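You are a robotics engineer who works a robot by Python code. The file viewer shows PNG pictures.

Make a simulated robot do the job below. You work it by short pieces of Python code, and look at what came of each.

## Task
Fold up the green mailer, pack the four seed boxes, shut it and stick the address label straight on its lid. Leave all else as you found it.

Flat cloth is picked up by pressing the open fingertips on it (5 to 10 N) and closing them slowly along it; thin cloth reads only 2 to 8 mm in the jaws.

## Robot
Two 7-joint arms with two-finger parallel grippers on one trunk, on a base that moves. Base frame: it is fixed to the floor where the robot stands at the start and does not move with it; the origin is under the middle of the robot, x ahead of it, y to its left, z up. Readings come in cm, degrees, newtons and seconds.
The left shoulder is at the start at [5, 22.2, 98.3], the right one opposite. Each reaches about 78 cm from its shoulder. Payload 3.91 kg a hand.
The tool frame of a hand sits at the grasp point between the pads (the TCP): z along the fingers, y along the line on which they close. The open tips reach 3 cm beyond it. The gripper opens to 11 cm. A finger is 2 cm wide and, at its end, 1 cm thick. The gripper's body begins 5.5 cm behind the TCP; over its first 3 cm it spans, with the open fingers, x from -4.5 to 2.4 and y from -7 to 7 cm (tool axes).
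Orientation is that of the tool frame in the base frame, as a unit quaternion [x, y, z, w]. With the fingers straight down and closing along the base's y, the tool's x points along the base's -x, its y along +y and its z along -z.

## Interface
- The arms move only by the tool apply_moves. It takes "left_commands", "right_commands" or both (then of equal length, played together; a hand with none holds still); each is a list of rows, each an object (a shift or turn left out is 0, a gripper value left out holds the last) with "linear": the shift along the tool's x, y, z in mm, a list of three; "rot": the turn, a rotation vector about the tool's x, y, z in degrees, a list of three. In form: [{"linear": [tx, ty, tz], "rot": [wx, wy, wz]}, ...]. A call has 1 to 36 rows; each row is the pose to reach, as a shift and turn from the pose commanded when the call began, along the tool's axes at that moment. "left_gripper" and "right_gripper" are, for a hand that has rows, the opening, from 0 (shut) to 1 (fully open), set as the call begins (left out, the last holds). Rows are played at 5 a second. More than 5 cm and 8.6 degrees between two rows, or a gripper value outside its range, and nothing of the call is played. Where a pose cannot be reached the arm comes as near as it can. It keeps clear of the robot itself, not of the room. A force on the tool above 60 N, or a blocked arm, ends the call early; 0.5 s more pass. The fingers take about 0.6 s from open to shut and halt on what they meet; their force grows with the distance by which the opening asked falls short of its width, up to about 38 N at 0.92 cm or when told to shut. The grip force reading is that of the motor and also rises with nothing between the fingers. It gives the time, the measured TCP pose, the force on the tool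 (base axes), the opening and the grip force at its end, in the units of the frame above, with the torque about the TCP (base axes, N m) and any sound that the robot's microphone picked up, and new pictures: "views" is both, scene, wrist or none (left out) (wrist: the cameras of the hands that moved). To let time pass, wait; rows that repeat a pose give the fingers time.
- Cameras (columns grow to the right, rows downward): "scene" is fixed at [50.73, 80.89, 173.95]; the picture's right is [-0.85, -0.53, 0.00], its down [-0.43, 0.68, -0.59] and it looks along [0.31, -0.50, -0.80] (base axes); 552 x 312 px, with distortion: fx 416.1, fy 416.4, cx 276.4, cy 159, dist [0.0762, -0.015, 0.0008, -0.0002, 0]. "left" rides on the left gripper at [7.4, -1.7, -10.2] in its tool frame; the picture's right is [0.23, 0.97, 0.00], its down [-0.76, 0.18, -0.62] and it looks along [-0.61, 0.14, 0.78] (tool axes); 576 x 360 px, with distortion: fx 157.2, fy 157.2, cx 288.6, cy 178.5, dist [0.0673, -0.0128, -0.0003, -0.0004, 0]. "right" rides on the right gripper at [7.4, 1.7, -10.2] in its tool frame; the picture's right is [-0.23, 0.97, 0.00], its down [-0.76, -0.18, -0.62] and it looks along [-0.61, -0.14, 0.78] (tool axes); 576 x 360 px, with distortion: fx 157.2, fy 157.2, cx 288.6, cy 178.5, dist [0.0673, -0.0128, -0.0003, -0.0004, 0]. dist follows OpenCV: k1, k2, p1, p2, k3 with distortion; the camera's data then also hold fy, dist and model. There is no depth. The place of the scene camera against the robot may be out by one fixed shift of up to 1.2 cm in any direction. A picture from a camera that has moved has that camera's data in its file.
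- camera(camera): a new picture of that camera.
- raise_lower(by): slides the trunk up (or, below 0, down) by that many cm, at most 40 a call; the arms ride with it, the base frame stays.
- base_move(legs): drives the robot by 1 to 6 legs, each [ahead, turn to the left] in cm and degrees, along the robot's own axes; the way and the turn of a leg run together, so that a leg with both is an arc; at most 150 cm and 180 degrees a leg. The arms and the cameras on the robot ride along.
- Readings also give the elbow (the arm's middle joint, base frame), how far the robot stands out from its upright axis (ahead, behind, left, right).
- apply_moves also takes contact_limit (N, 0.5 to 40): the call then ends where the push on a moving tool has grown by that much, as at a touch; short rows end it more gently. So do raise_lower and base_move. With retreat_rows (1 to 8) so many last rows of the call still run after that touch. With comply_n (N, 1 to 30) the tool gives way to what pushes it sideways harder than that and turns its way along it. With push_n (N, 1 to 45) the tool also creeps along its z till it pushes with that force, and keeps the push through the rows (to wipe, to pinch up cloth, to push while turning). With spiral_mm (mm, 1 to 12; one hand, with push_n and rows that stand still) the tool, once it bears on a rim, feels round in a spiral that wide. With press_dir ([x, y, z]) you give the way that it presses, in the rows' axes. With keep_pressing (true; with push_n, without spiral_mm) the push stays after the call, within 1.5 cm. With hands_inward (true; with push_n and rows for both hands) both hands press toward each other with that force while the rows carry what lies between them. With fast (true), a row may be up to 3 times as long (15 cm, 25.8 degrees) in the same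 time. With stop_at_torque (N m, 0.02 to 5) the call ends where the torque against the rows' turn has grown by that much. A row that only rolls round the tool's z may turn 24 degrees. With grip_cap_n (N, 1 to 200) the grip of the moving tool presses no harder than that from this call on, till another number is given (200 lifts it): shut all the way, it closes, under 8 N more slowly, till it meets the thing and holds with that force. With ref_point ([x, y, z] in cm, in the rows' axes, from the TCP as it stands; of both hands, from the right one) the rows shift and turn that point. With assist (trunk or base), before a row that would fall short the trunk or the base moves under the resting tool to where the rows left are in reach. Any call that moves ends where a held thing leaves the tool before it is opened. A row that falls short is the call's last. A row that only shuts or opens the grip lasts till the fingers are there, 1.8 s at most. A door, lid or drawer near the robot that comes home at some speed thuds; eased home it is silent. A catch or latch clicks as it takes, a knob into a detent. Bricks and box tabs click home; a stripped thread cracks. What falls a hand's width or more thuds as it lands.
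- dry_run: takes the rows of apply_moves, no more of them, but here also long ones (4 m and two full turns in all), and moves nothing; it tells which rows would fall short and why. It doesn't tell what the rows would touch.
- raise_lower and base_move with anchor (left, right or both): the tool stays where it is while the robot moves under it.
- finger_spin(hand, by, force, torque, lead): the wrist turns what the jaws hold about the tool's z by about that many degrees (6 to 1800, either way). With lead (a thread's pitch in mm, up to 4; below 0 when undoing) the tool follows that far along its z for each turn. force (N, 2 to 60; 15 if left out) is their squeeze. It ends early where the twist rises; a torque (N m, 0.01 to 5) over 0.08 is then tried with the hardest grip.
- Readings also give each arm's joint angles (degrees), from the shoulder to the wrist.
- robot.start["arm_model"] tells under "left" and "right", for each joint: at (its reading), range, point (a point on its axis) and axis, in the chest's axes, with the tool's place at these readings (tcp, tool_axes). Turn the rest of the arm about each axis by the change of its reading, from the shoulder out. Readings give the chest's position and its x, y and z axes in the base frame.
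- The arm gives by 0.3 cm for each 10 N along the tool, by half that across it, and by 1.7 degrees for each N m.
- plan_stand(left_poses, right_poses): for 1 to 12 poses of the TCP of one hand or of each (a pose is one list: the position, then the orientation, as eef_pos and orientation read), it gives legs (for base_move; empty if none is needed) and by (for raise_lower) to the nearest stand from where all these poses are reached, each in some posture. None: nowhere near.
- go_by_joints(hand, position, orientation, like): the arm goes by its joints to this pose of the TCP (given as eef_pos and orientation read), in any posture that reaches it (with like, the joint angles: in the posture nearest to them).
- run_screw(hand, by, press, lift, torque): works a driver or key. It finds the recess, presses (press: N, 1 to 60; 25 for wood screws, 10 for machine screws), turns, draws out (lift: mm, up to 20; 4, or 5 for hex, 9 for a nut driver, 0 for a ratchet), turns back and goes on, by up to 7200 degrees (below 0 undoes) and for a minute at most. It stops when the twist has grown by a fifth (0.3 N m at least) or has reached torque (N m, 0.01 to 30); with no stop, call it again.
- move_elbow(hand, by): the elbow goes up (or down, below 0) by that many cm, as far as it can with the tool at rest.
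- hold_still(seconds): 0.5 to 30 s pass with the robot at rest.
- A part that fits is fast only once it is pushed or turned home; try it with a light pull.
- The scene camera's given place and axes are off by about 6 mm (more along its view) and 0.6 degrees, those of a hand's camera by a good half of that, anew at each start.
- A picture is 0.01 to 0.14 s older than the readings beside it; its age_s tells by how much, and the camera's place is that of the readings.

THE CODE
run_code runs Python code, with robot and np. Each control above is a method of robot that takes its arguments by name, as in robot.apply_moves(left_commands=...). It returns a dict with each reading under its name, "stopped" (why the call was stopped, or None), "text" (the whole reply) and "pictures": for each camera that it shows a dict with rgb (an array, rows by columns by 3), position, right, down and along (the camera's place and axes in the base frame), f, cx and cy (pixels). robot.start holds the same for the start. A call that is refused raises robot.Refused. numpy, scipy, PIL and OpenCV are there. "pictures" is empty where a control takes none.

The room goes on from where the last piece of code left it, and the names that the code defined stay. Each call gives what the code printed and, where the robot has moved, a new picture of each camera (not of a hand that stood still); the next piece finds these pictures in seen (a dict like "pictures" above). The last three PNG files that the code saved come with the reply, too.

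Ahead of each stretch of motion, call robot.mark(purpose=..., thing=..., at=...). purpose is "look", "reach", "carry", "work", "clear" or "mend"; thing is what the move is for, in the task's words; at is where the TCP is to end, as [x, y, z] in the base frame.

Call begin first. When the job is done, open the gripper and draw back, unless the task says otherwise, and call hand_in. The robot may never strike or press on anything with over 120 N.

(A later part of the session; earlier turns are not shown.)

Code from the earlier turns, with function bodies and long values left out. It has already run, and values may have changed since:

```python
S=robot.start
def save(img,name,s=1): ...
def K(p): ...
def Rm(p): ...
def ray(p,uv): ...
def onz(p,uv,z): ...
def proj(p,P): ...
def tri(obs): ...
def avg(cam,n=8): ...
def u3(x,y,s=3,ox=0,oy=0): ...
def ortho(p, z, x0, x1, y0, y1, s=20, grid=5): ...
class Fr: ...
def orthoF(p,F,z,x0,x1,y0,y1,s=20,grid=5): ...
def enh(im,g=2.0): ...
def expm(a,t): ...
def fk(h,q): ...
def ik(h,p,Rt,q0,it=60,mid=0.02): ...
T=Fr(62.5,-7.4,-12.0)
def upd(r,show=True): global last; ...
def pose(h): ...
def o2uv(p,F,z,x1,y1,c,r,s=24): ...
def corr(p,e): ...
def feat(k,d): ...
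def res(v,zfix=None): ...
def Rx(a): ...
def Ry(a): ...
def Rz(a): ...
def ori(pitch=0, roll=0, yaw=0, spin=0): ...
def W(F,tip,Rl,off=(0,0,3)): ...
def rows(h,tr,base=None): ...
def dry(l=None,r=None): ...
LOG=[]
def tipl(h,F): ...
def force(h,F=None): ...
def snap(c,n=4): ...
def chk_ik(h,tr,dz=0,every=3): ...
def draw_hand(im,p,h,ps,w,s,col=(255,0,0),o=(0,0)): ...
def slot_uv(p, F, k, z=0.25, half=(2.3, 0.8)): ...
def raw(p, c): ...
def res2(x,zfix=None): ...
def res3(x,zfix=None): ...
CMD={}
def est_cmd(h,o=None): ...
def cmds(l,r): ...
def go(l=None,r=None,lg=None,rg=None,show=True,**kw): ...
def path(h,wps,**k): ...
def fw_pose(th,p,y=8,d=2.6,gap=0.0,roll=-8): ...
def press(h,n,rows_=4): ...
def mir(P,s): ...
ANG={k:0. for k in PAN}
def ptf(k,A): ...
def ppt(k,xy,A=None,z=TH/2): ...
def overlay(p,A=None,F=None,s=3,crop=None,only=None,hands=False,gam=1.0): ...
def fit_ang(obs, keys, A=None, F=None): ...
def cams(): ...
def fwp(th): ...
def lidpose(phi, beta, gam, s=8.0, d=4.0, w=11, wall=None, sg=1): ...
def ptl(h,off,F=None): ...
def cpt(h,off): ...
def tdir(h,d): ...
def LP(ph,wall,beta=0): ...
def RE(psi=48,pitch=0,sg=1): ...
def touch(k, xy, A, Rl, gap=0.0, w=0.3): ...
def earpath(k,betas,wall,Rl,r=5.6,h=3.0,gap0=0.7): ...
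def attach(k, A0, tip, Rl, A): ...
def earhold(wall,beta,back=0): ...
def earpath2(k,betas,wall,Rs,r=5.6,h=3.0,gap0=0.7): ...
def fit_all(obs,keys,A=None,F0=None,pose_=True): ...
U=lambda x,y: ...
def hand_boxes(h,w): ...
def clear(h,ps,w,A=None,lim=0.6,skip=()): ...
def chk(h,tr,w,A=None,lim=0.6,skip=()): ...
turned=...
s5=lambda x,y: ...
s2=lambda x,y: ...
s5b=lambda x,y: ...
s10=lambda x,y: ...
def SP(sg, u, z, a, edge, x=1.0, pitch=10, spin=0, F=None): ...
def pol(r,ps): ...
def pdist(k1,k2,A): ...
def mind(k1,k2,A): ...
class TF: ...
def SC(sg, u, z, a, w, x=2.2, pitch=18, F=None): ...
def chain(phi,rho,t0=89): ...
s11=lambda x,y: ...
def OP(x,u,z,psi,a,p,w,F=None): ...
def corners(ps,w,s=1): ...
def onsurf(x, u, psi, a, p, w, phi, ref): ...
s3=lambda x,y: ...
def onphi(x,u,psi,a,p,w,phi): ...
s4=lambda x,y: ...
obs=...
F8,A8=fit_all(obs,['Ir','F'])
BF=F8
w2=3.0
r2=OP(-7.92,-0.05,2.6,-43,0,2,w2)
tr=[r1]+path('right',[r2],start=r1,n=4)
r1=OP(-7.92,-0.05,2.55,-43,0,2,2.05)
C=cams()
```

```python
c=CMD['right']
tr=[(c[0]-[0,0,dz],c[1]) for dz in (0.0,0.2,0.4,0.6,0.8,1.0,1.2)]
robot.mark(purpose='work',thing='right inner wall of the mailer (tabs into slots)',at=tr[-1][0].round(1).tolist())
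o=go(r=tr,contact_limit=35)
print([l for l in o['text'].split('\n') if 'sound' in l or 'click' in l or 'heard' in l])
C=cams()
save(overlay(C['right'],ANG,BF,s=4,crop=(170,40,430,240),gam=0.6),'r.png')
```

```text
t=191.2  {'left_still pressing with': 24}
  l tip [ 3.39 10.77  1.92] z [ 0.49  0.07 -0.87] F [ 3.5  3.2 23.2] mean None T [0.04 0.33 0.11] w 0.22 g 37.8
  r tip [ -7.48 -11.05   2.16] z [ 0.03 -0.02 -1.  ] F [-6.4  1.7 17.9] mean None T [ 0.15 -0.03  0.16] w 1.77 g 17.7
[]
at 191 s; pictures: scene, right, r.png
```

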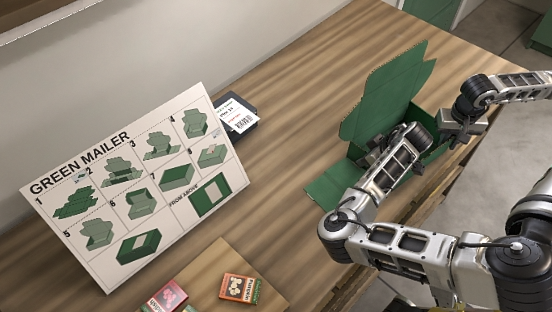

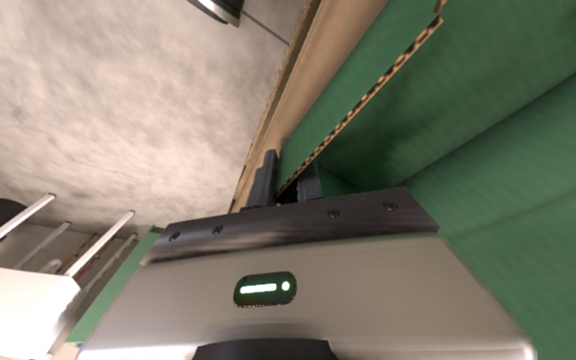

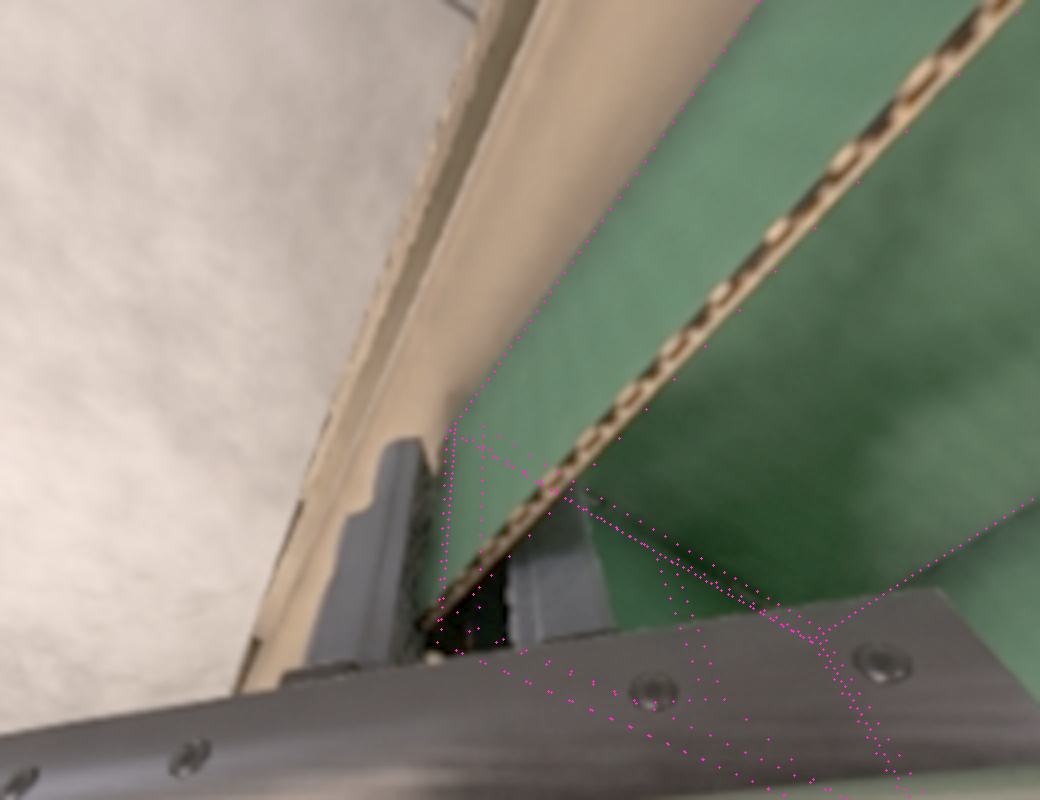

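```python
p=snap('right',12)
def boost(im,lo=0,hi=90):
    g=im.astype(float).mean(2);g=np.clip((g-lo)/(hi-lo),0,1)**0.7;return (np.stack([g]*3,2)*255).astype(np.uint8)
save(boost(p['rgb'][130:215,260:400],5,70),'r.png',8)
q=snap('scene',12)
save(boost(q['rgb'][90:160,385:465],5,70),'s.png',12)
print(corners(pose('right'),1.77).round(2),corners(pose('right'),1.77,-1).round(2))
print([ (l['clock'],k,v) for l in LOG[-8:] for k,v in l.items() if k not in S and 'joints' not in k and 'mean' not in k])
q=snap('left',8)
save(boost(q['rgb'][50:130,0:100],5,90),'l.png',10)
```

```text
[[-6.15  0.68  2.21]
 [-5.47  1.42  2.21]
 [-7.62  2.03  2.13]
 [-6.95  2.77  2.14]] [[-7.34 -0.62  2.19]
 [-8.01 -1.36  2.18]
 [-8.82  0.72  2.12]
 [-9.49 -0.01  2.11]]
[(175.2, 'stopped in row 11 (right hand)', "the force on the tool changed by as much as was asked; the commanded pose now lies on the row's line, as far along as the tool got"), (176.6, 'left_still pressing with', 24), (181.6, 'left_still pressing with', 24), (184.7, 'left_still pressing with', 24), (186.5, 'left_still pressing with', 24), (187.8, 'left_still pressing with', 24), (188.8, 'left_still pressing with', 24), (191.2, 'left_still pressing with', 24)]
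at 191 s; pictures: r.png, s.png, l.png
```

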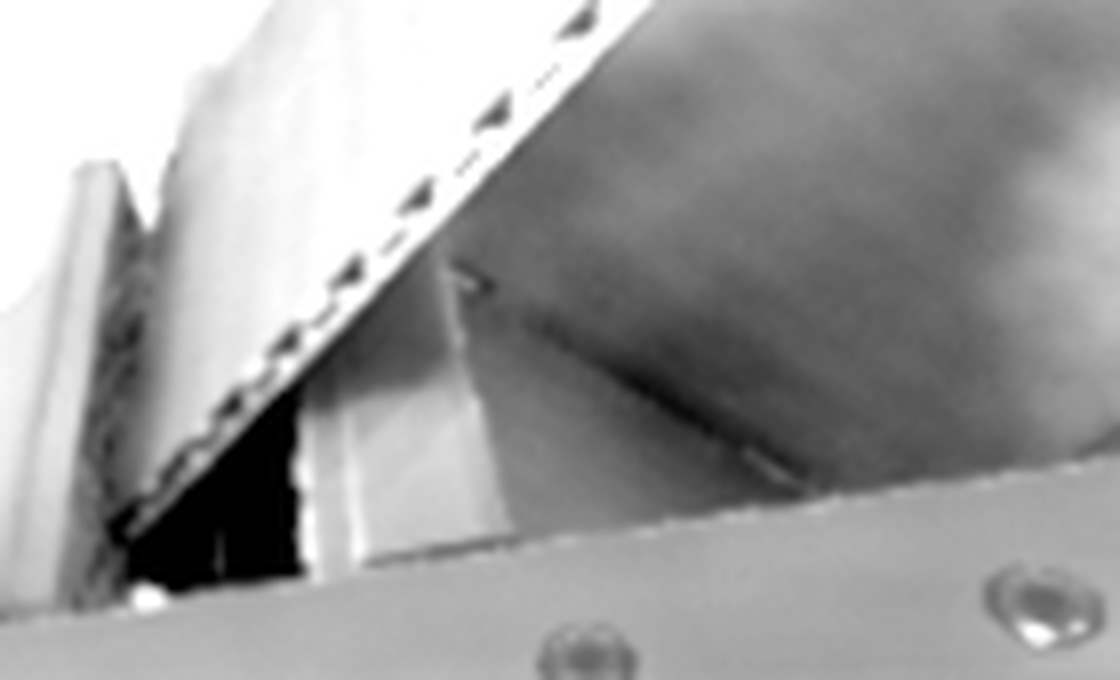

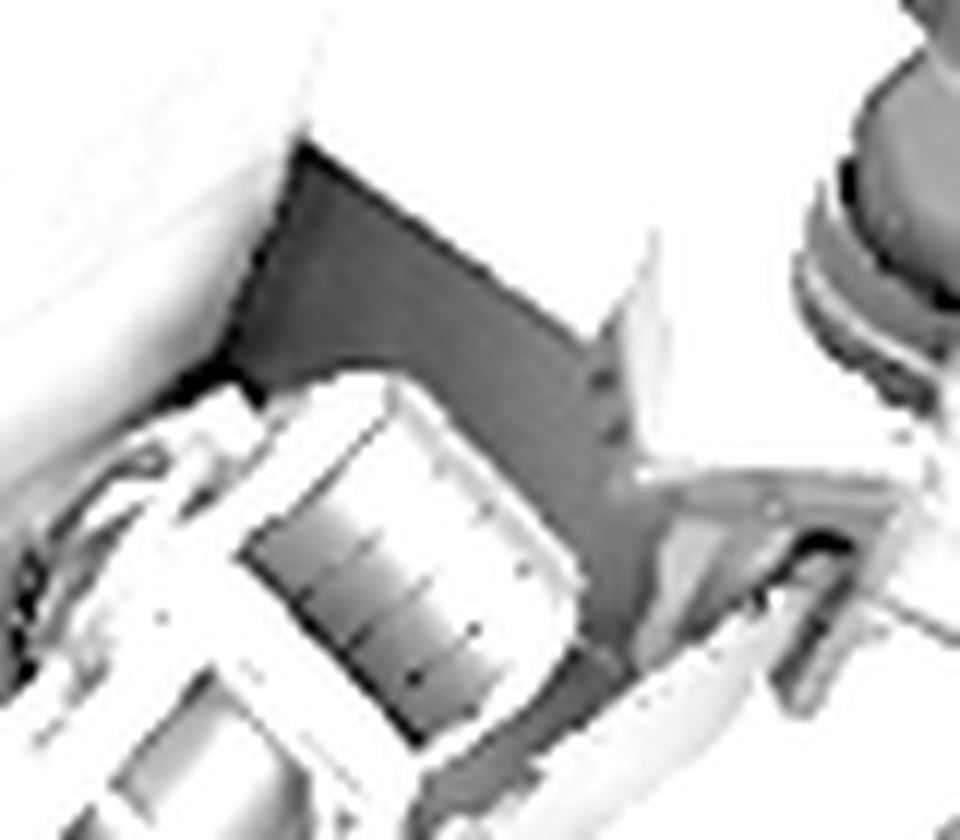

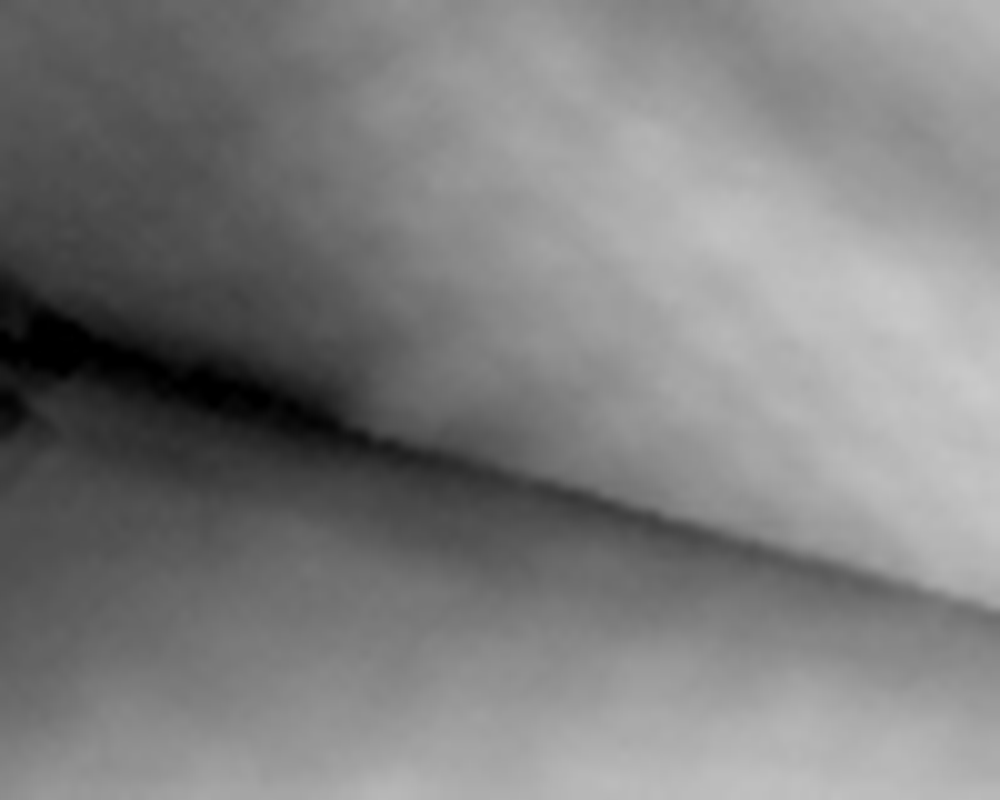

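```python
w3=2.4
Q=[OP(-8.15,-0.1,2.4,-43,0,2,w3),OP(-7.55,-0.38,2.6,-35,0,3,w3),OP(-6.3,-0.64,2.8,-22,0,7,w3),OP(-3.3,-0.66,3.0,-8,0,16,w3),OP(2.0,-0.8,2.9,0,0,28,w3)]
A=dict(ANG,F=87,Or=90,Sr=90,Ir=90)
tr=[Q[0]]+path('right',Q[1:],start=Q[0],v=1.8,w=6)
chk('right',tr,w3,A,lim=0.25)
print(len(tr));d=dry(r=tr)
if 'every row' in d['text']:
    robot.mark(purpose='reach',thing='right side wall of the mailer',at=Q[-1][0].round(1).tolist())
    o=go(r=tr,rg=w3)
    C=cams()
    save(overlay(C['scene'],A,BF,s=5,crop=(280,20,500,240)),'s.png')
    save(overlay(C['right'],A,BF,s=4,crop=(170,20,430,220),gam=0.6),'r.png')
```

```text
row 0 [ -7.3 -11.    2.4] ['F/fin 0.2', 'EFr/fin 0.2', 'Or/fin 0.2', 'Sr/fin 0.2', 'Ir/tip 0.2']
 row 1 [ -7.1 -11.1   2.5] ['F/fin 0.1', 'EFr/fin 0.1', 'Or/tip 0.1', 'Ir/tip 0.2']
 row 2 [ -6.9 -11.1   2.6] ['F/fin 0.1', 'EFr/fin 0.1', 'Or/tip 0.0', 'Ir/tip 0.2']
 row 3 [ -6.5 -11.2   2.7] ['F/fin 0.1', 'EFr/fin 0.1', 'Or/tip -0.0', 'Sr/fin 0.2']
 row 4 [ -6.1 -11.3   2.8] ['F/fin 0.0', 'EFr/fin 0.1', 'Or/fin -0.1', 'Sr/fin 0.1']
 row 5 [ -5.6 -11.3   2.8] ['EFr/fin 0.2', 'Or/fin -0.0', 'Sr/fin 0.0']
 row 6 [ -4.8 -11.3   2.9] ['Or/fin 0.0', 'Sr/fin 0.0']
 row 7 [ -3.8 -11.2   3. ] ['Or/fin 0.1', 'Sr/fin 0.1']
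 row 8 [ -2.6 -11.2   3. ] ['Or/fin 0.2', 'Sr/fin 0.2']
12
dry: every row is in reach
t=194.2  {'left_still pressing with': 24}
  l tip [ 3.72 11.96  1.88] z [ 0.49  0.11 -0.87] F [ 7.1 21.6 25.1] mean None T [0.25 0.34 1.07] w 0.29 g 38.0
  ! right off target by [ 0.04 -0.69 -0.24] 0.8
  r tip [  1.74 -12.39   2.96] z [ 0.46 -0.01 -0.89] F [-12.6 -20.9   8.8] mean None T [0.28 0.   0.2 ] w 2.69 g 11.5
at 194 s; pictures: scene, right, left, s.png, r.png
```

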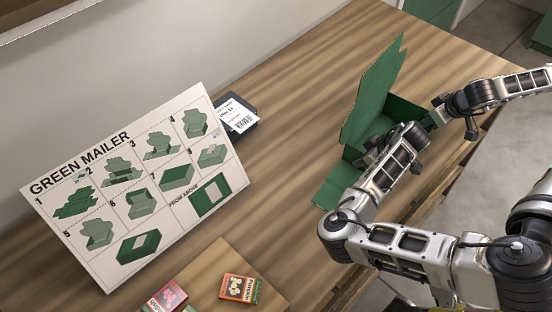

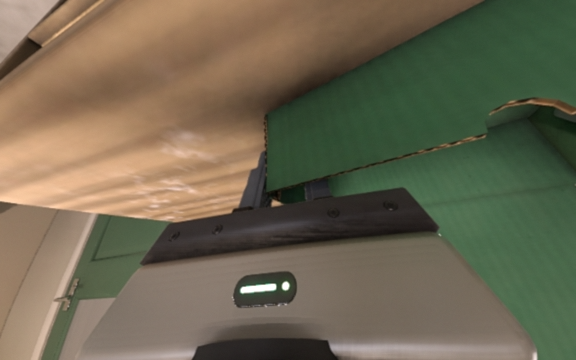

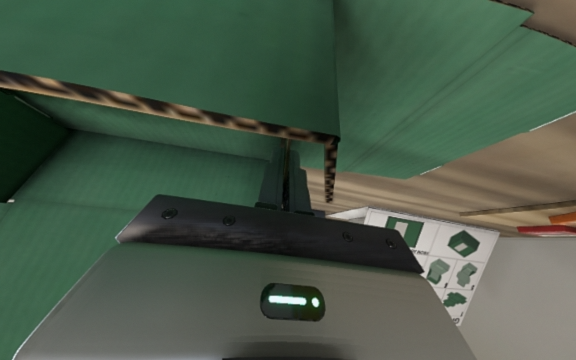

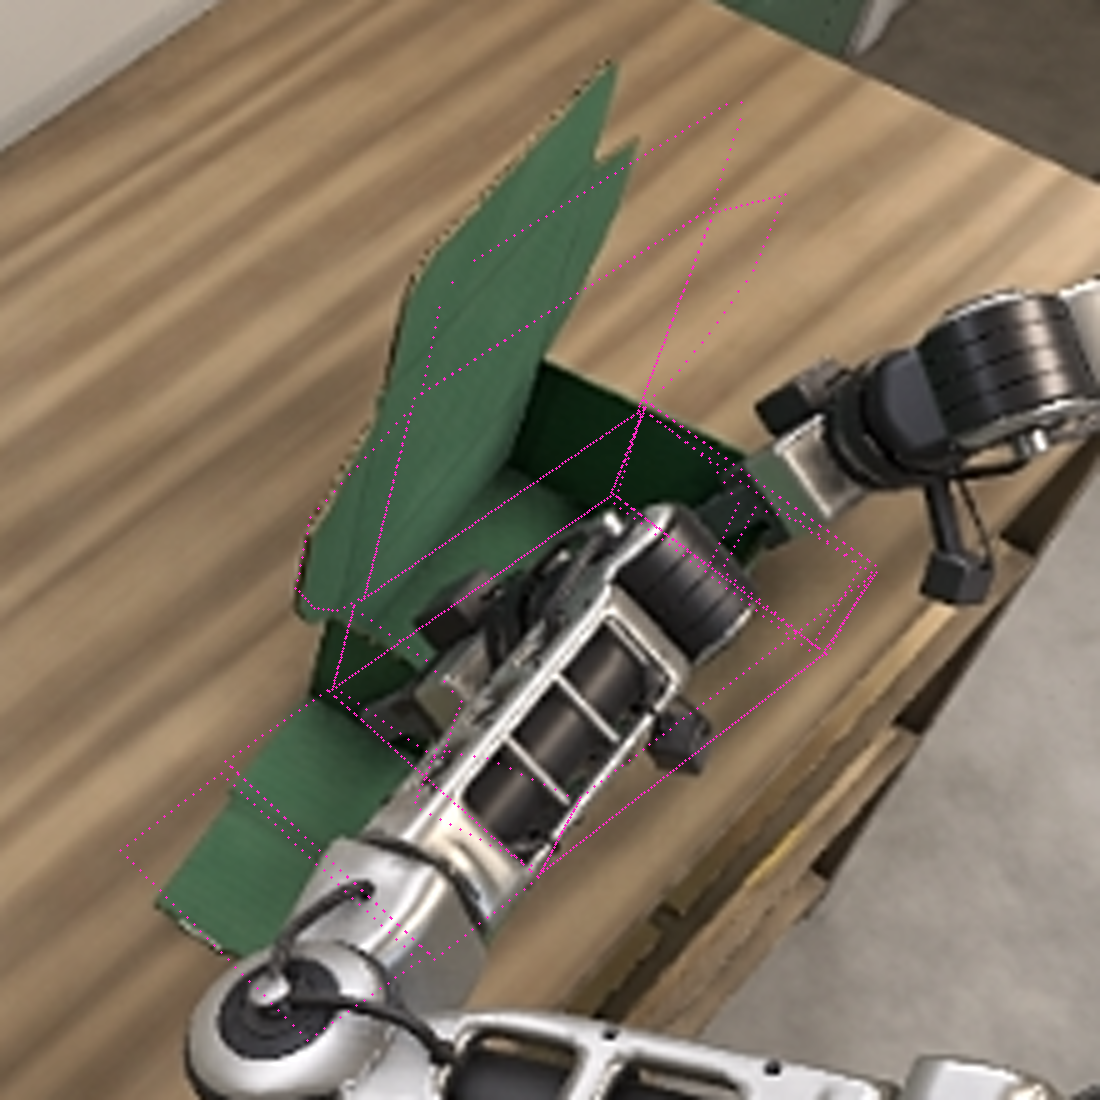

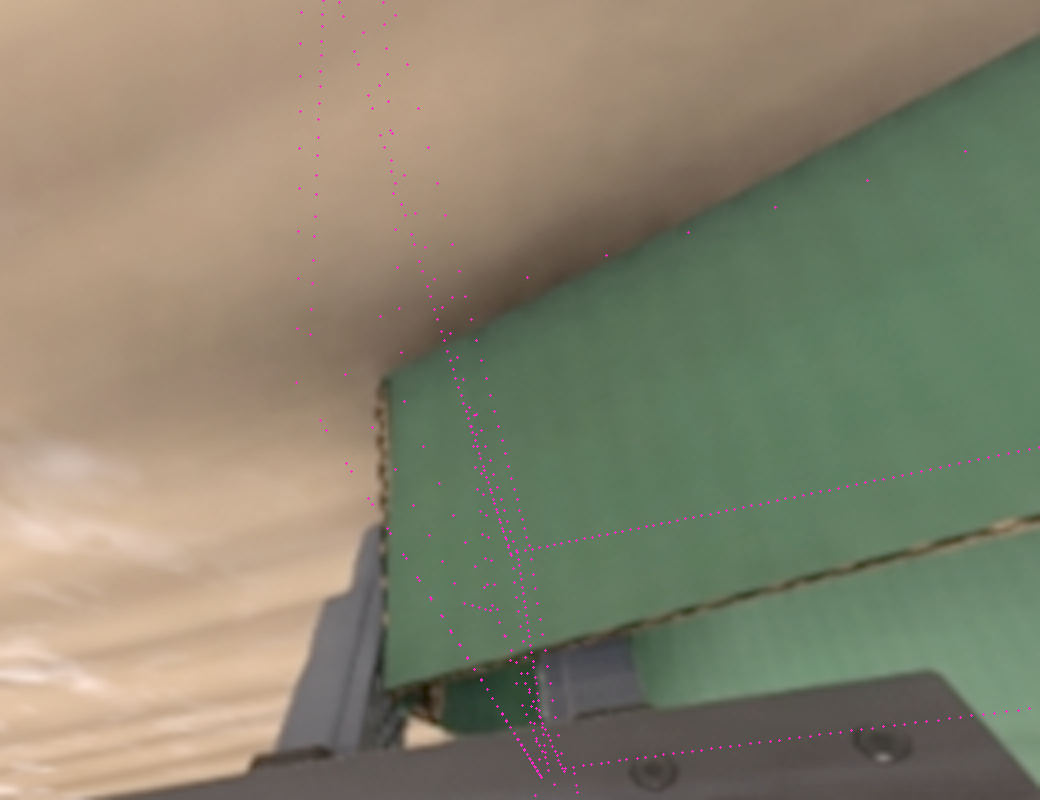

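```python
obs=[(C['scene'],'Il',(7.07,27.73),s5b(156,905)),(C['scene'],'base',(7.68,11.6),s5b(312,700)),(C['scene'],'Dr',(27.3,-17.58),s5b(640,138)),(C['scene'],'Or',(7.8,-19.5),s5b(543,356)),
(C['right'],'F',(-7.68,-11.5),u3(384,378,4,170,20)),(C['right'],'F',(-15.36,-11.5),u3(388,692,4,170,20)),(C['right'],'F',[(-15.36,-11.5),(-15.36,11.5)],u3(900,552,4,170,20)),(C['right'],'F',[(-7.68,-11.5),(-7.68,11.5)],u3(900,112,4,170,20)),
(C['left'],'F',(-15.36,11.5),(337,139)),(C['left'],'F',[(-15.36,-11.5),(-15.36,11.5)],(100,98)),(C['left'],'Ol',(-7.8,19.5),(535,13)),(C['left'],'Il',(7.07,27.73),(440,175))]
F9,A9=fit_all(obs,['F','B'],F0=turned(BF,[7.68,11.5,0],17),A=dict(ANG,F=85))
A=dict(ANG,**A9)
print(T.l(F9.o),F9.a-T.a)
save(overlay(C['scene'],A,F9,s=5,crop=(280,20,500,240)),'s.png')
save(overlay(C['right'],A,F9,s=2,gam=0.7),'r.png')
save(overlay(C['left'],A,F9,s=2,gam=0.7),'l.png')
B8=BF;BF=F9
print(corners(pose('right'),2.69).round(2),corners(pose('right'),2.69,-1).round(2),BF.R.T@pose('right')[1])
print(clear('right',pose('right'),2.69,A),clear('left',pose('left'),0.29,dict(A,EBl=80,EFl=75)),tipl('left',BF),BF.R.T@pose('left')[1],force('left',BF),force('right',BF))
```

```text
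pose [ 0.67  2.22 -0.77] {'F': 86.8, 'B': 93.6} res [ -0.4   3.2  -2.4   1.5  -0.9   2.   -5.    1.    8.3   0.5  10.1  -1.2   0.2   0.6   0.8   1.2   0.6  -1.3  -0.1  -0.4   0.6  -8.4 -28.1   1. ]
[-1.41  9.7   0.  ] 9.043415311141883
[[-4.27  0.89  3.41]
 [-3.98  1.85  3.4 ]
 [-5.97  1.38  2.48]
 [-5.69  2.34  2.47]] [[-5.03 -1.69  3.45]
 [-5.31 -2.65  3.46]
 [-6.73 -1.2   2.52]
 [-7.01 -2.16  2.53]] [[-0.85  0.28  0.44]
 [ 0.25  0.96 -0.14]
 [-0.46 -0.01 -0.89]]
['F/fin -0.5', 'EFr/tip 0.6', 'Ir/tip 0.1'] ['EFl/body 0.5', 'EBl/fin -0.4'] [ 3.21 10.92  1.88] [[-0.86  0.08  0.5 ]
 [ 0.08  1.   -0.03]
 [-0.5   0.02 -0.87]] [12.85 18.79 25.1 ] [-17.97 -16.55   8.8 ]
at 194 s; pictures: s.png, r.png, l.png
```

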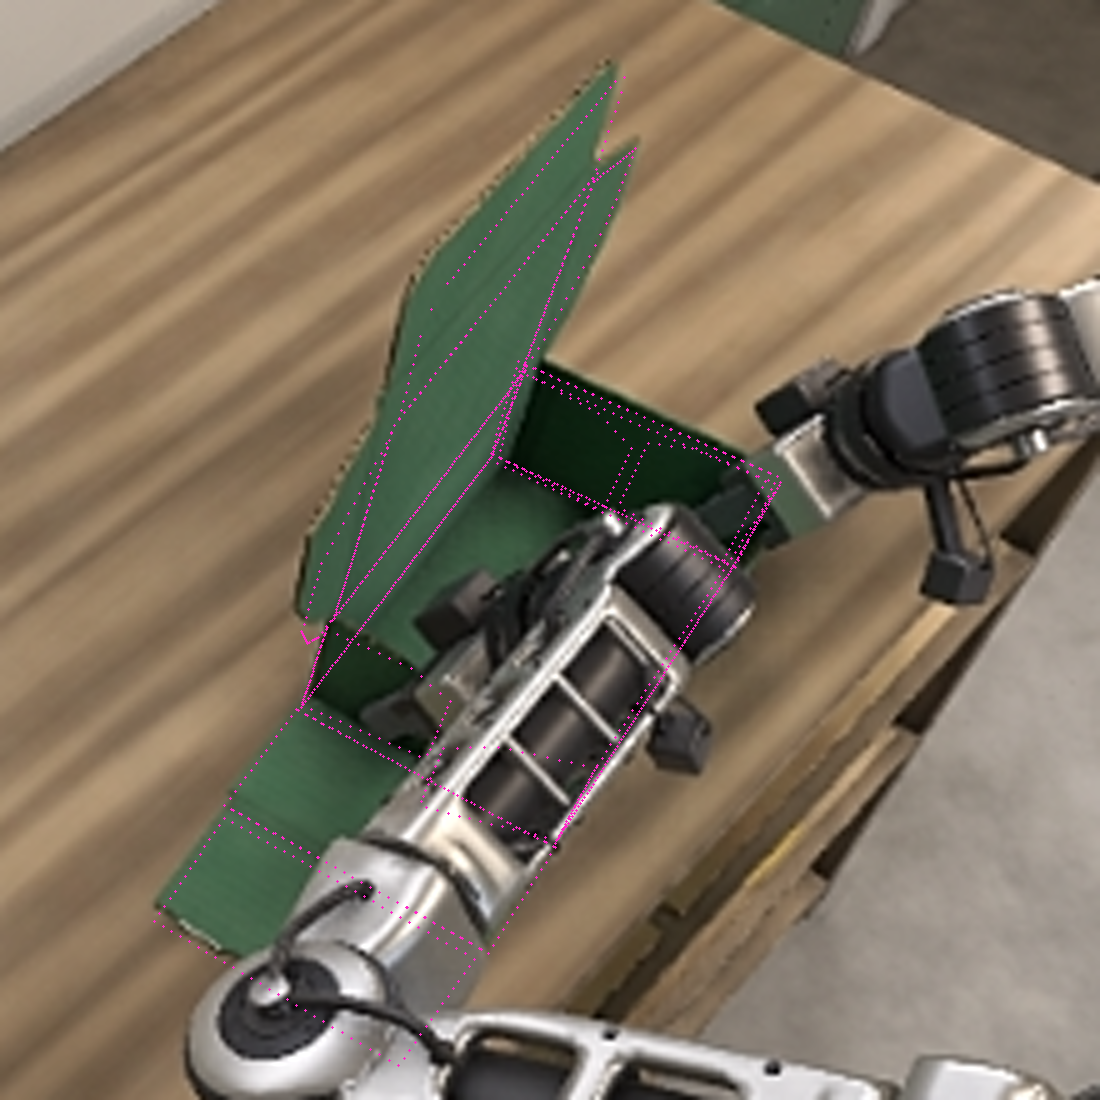

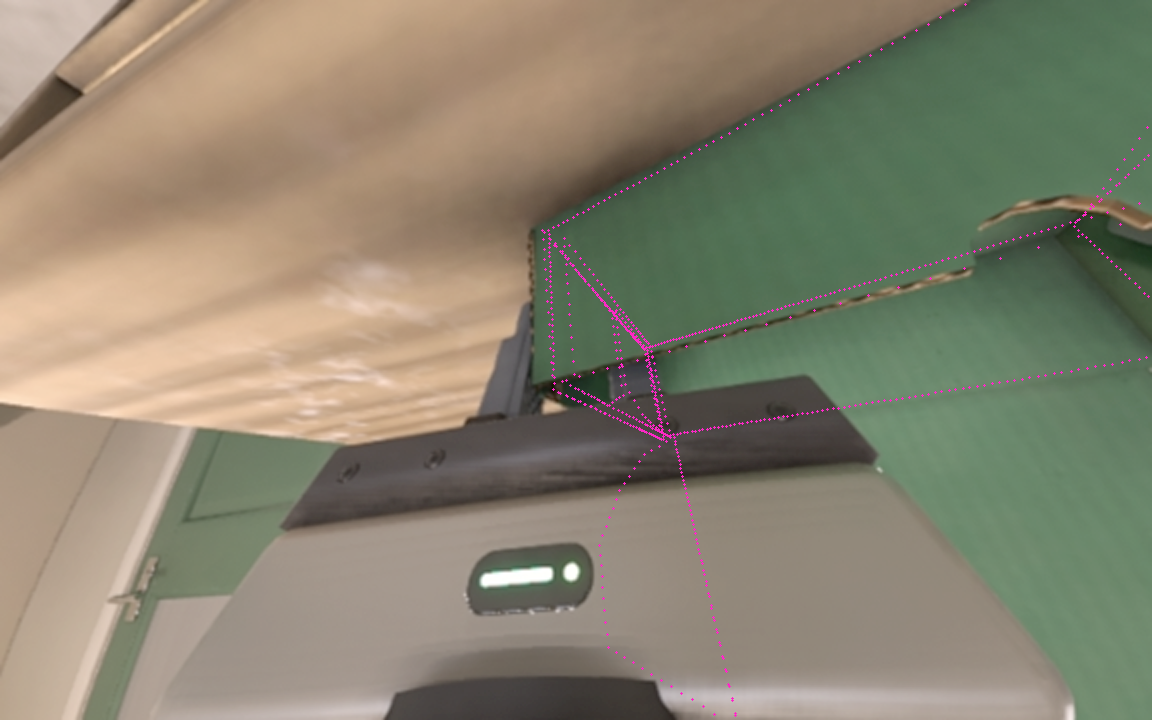

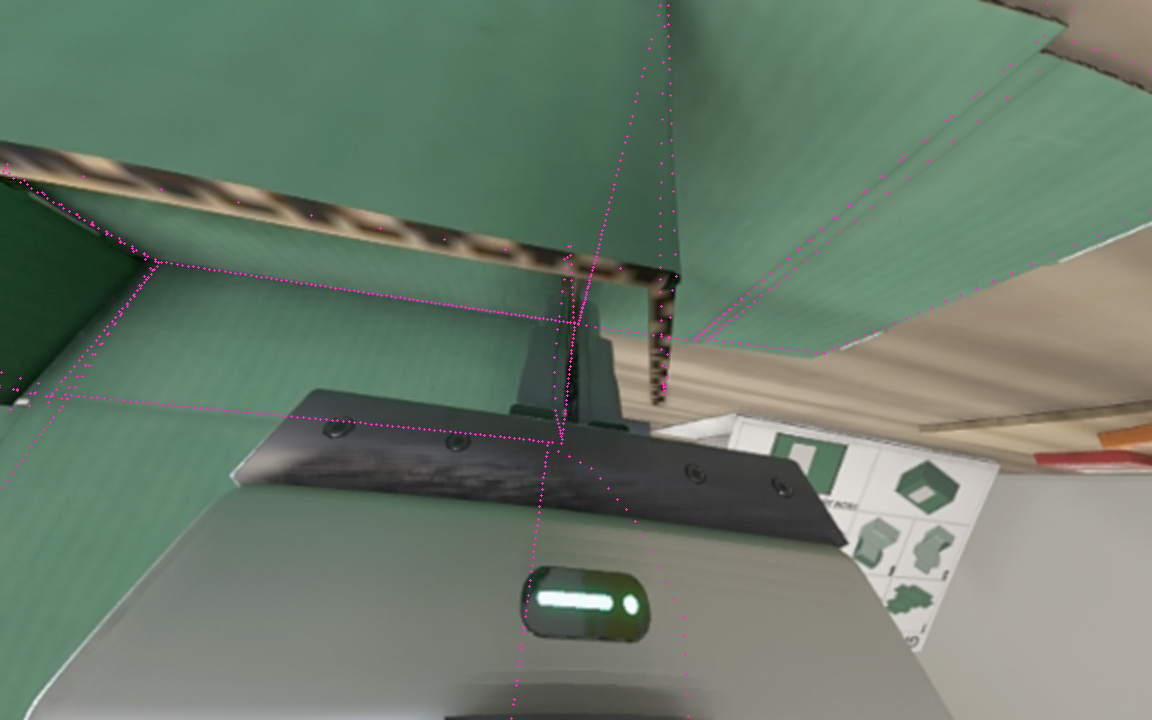

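```python
obs[-1]=(C['left'],'Il',(7.07,27.73),s2(815,356))
F9,A9=fit_all(obs,['F','B'],F0=F9,A=dict(ANG,F=85))
BF=F9;ANG.update(F=86,B=91.5,EBl=85)
print(corners(pose('right'),2.69).round(2),corners(pose('right'),2.69,-1).round(2),BF.l(CMD['right'][0])-BF.l(pose('right')[0]))
c=CMD['right']
r1=(c[0]+BF.R@[-0.35,-1.15,0.1],c[1])
r2=OP(-5.3,-1.15,2.6,0,0,6,2.4)
print(corners(r1,2.4,-1)[[0,2]].round(2),corners(r1,2.4)[[0,2]].round(2))
tr=path('right',[r1],n=2)+path('right',[r2],start=r1,n=6)
chk('right',tr,2.4,ANG,lim=0.2)
d=dry(r=tr)
```

```text
pose [-0.31 -0.19 -1.3 ] {'F': 87.6, 'B': 91.4} res [-0.7  1.6 -1.6  0.7 -0.5  1.2 -2.6  1.1  4.7 -3.7  6.4 -2.9 -0.5 -1.7 -1.5 -2.8 -1.   0.6  0.5 -1.5 -4.6 -4.  -0.2 -1.2]
[[-3.72  0.99  3.41]
 [-3.46  1.96  3.4 ]
 [-5.43  1.44  2.48]
 [-5.17  2.41  2.47]] [[-4.42 -1.6   3.45]
 [-4.68 -2.57  3.46]
 [-6.13 -1.15  2.52]
 [-6.39 -2.12  2.53]] [ 0.46  0.73 -0.13]
[[-4.25 -1.85  3.41]
 [-5.96 -1.4   2.47]] [[-3.63  0.46  3.41]
 [-5.34  0.92  2.47]]
 row 0 [ -4.6 -11.6   2.9] ['F/fin 0.1', 'Or/fin 0.1']
 row 1 [ -4.8 -12.2   2.9] ['F/fin -0.0', 'EFr/tip 0.1', 'Ir/tip -0.2']
 row 2 [ -4.8 -12.1   2.9] ['F/fin 0.1', 'Ir/tip -0.2']
 row 3 [ -4.9 -12.    2.8] ['Ir/tip -0.1']
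 row 4 [ -5.  -11.9   2.7] ['Ir/tip 0.1']
dry: every row is in reach
at 194 s; pictures: scene
```

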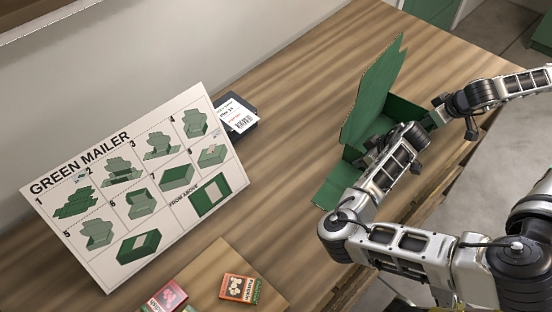

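```python
robot.mark(purpose='mend',thing='right side wall of the mailer (hand wedged on its corner)',at=r2[0].round(1).tolist())
o=go(r=tr)
C=cams()
save(overlay(C['scene'],ANG,BF,s=5,crop=(280,20,500,240)),'s.png')
save(overlay(C['right'],ANG,BF,s=5,crop=(190,60,400,220),gam=0.6),'r.png')
save(overlay(C['left'],ANG,BF,s=2,gam=0.6),'l.png')
```

```text
t=196.5 stopped in row 8 (right hand): the held thing left the tool; the commanded pose is now the measured one {'left_still pressing with': 24}
  l tip [ 2.83 10.18  1.79] z [ 0.5  -0.05 -0.86] F [ 5.5  4.9 23.4] mean None T [0.15 0.09 0.32] w 0.23 g 38.2
  r tip [ -5.29 -11.98   2.54] z [ 0.11 -0.01 -0.99] F [-1.1 -1.7  0.3] mean None T [ 0.04 -0.05  0.  ] w 2.46 g 0.2
at 197 s; pictures: scene, right, left, s.png, r.png, l.png
```

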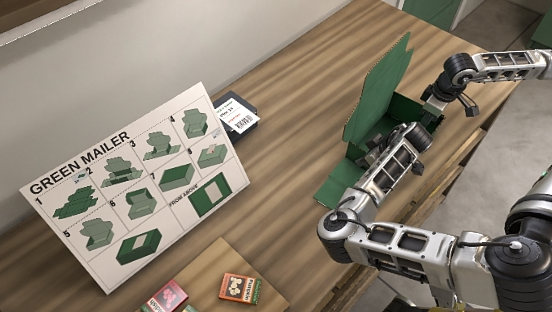

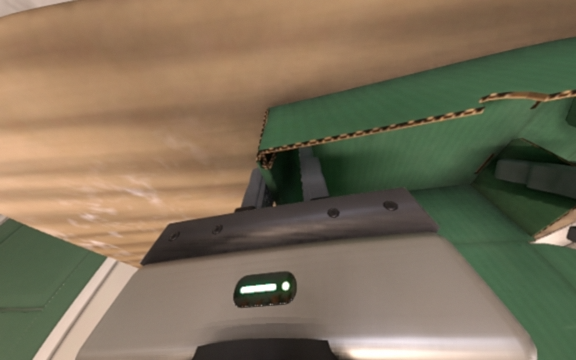

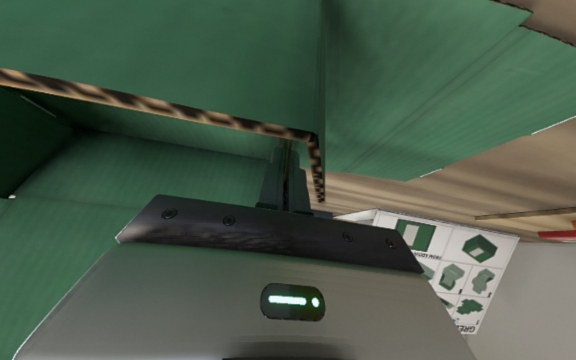

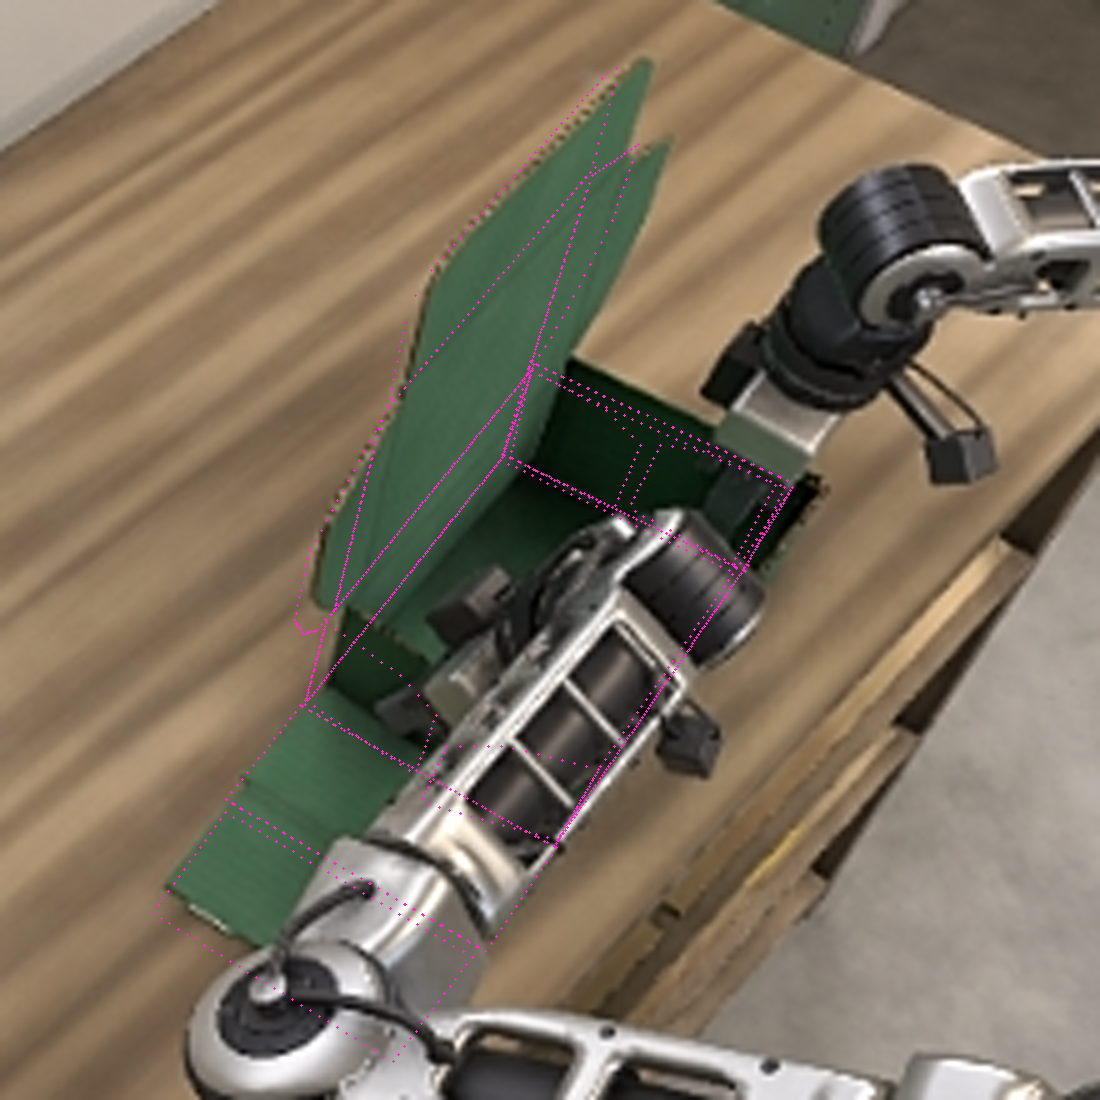

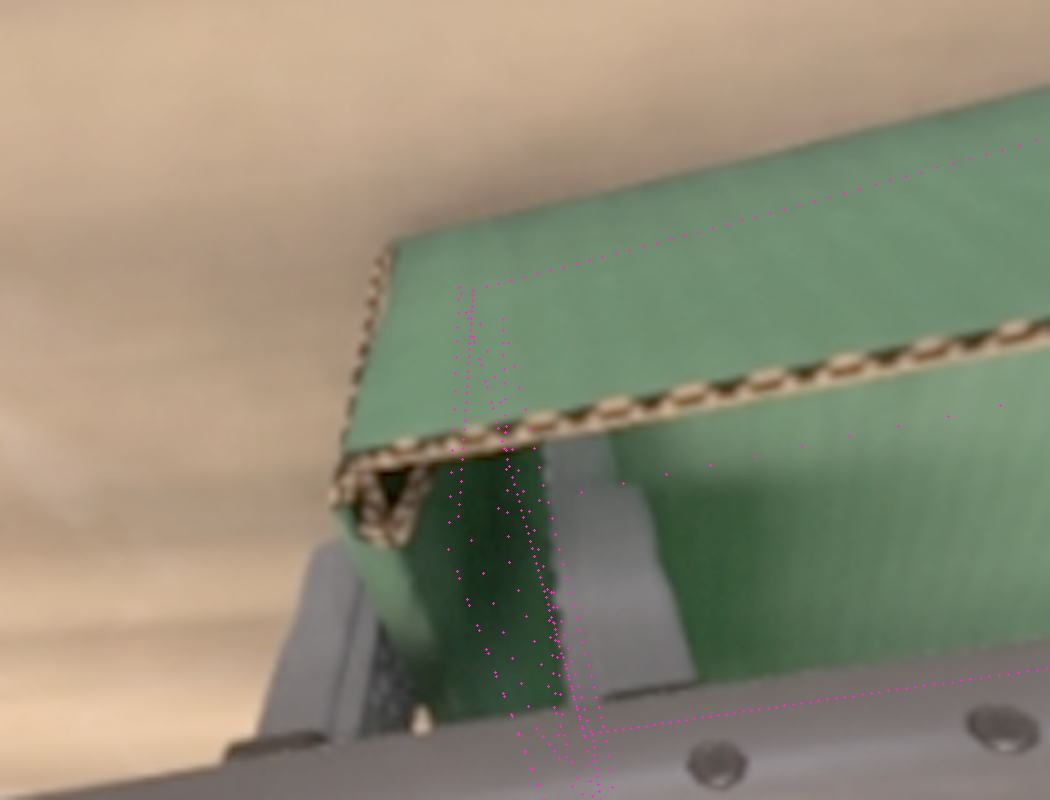

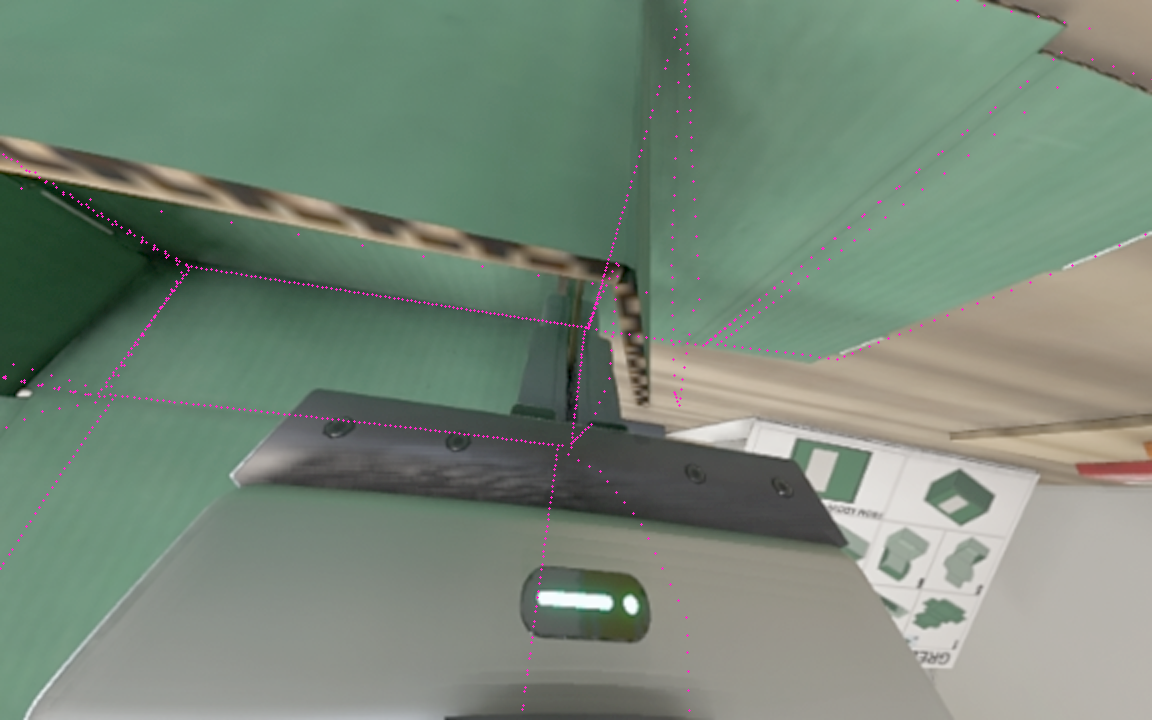

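```python
s5r=lambda x,y:u3(x,y,5,190,60)
obs=[(C['scene'],'Il',(7.07,27.73),s5b(166,886)),(C['scene'],'base',(7.68,11.6),s5b(330,683)),(C['scene'],'Dr',(27.3,-17.58),s5b(670,141)),(C['scene'],'Or',(7.8,-19.5),s5b(570,355)),(C['scene'],'Or',(-7.8,-19.5),s5b(820,481)),
(C['right'],'Or',(-7.8,-11.75),s5r(385,247)),(C['right'],'Or',(-7.8,-19.5),s5r(338,498)),(C['right'],'F',[(-15.36,-11.5),(-15.36,11.5)],s5r(900,355)),(C['right'],'F',[(-7.68,-11.5),(-7.68,11.5)],s5r(900,124)),
(C['right'],'base',(7.68,11.4),(476,183)),
(C['left'],'F',(-15.36,11.5),s2(625,272)),(C['left'],'F',[(-15.36,-11.5),(-15.36,11.5)],s2(200,192)),(C['left'],'Ol',(-7.8,19.5),s2(1066,25)),(C['left'],'Il',(7.07,27.73),s2(815,358))]
F10,A10=fit_all(obs,['F','B','Or'],A=dict(ANG,F=87))
BF=F10;ANG.update(A10);ANG.update(Sr=48,Ir=125)
print(T.l(BF.o),BF.a-T.a)
print(corners(pose('right'),2.46).round(2),corners(pose('right'),2.46,-1).round(2),BF.R.T@pose('right')[1],tipl('left',BF))
save(overlay(C['right'],ANG,BF,s=12,crop=(240,130,330,200),gam=0.6),'r.png')
save(overlay(C['left'],ANG,BF,s=8,crop=(0,80,120,210),gam=0.5),'l.png')
```

```text
pose [-0.73 -1.   -1.88] {'F': 86.9, 'B': 91.4, 'Or': 87.6} res [-0.6  1.7 -1.8  1.7 -0.   0.  -1.9 -0.2 -1.  -0.7  4.  -1.7 -0.2 -0.2  0.3  1.9  0.1  0.6 -7.5 -0.1  1.7  1.1  0.4 -0.4 -2.9 -5.  -0.1 -0.5]
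[-2.27  8.38  0.  ] 5.857598449239493
[[-3.23  1.87  2.64]
 [-3.25  2.87  2.63]
 [-5.22  1.83  2.42]
 [-5.24  2.83  2.41]] [[-3.18 -0.59  2.66]
 [-3.16 -1.59  2.67]
 [-5.17 -0.63  2.44]
 [-5.15 -1.63  2.45]] [[-0.99 -0.02  0.11]
 [-0.02  1.   -0.01]
 [-0.11 -0.01 -0.99]] [ 3.18 11.29  1.79]
at 197 s; pictures: r.png, l.png
```

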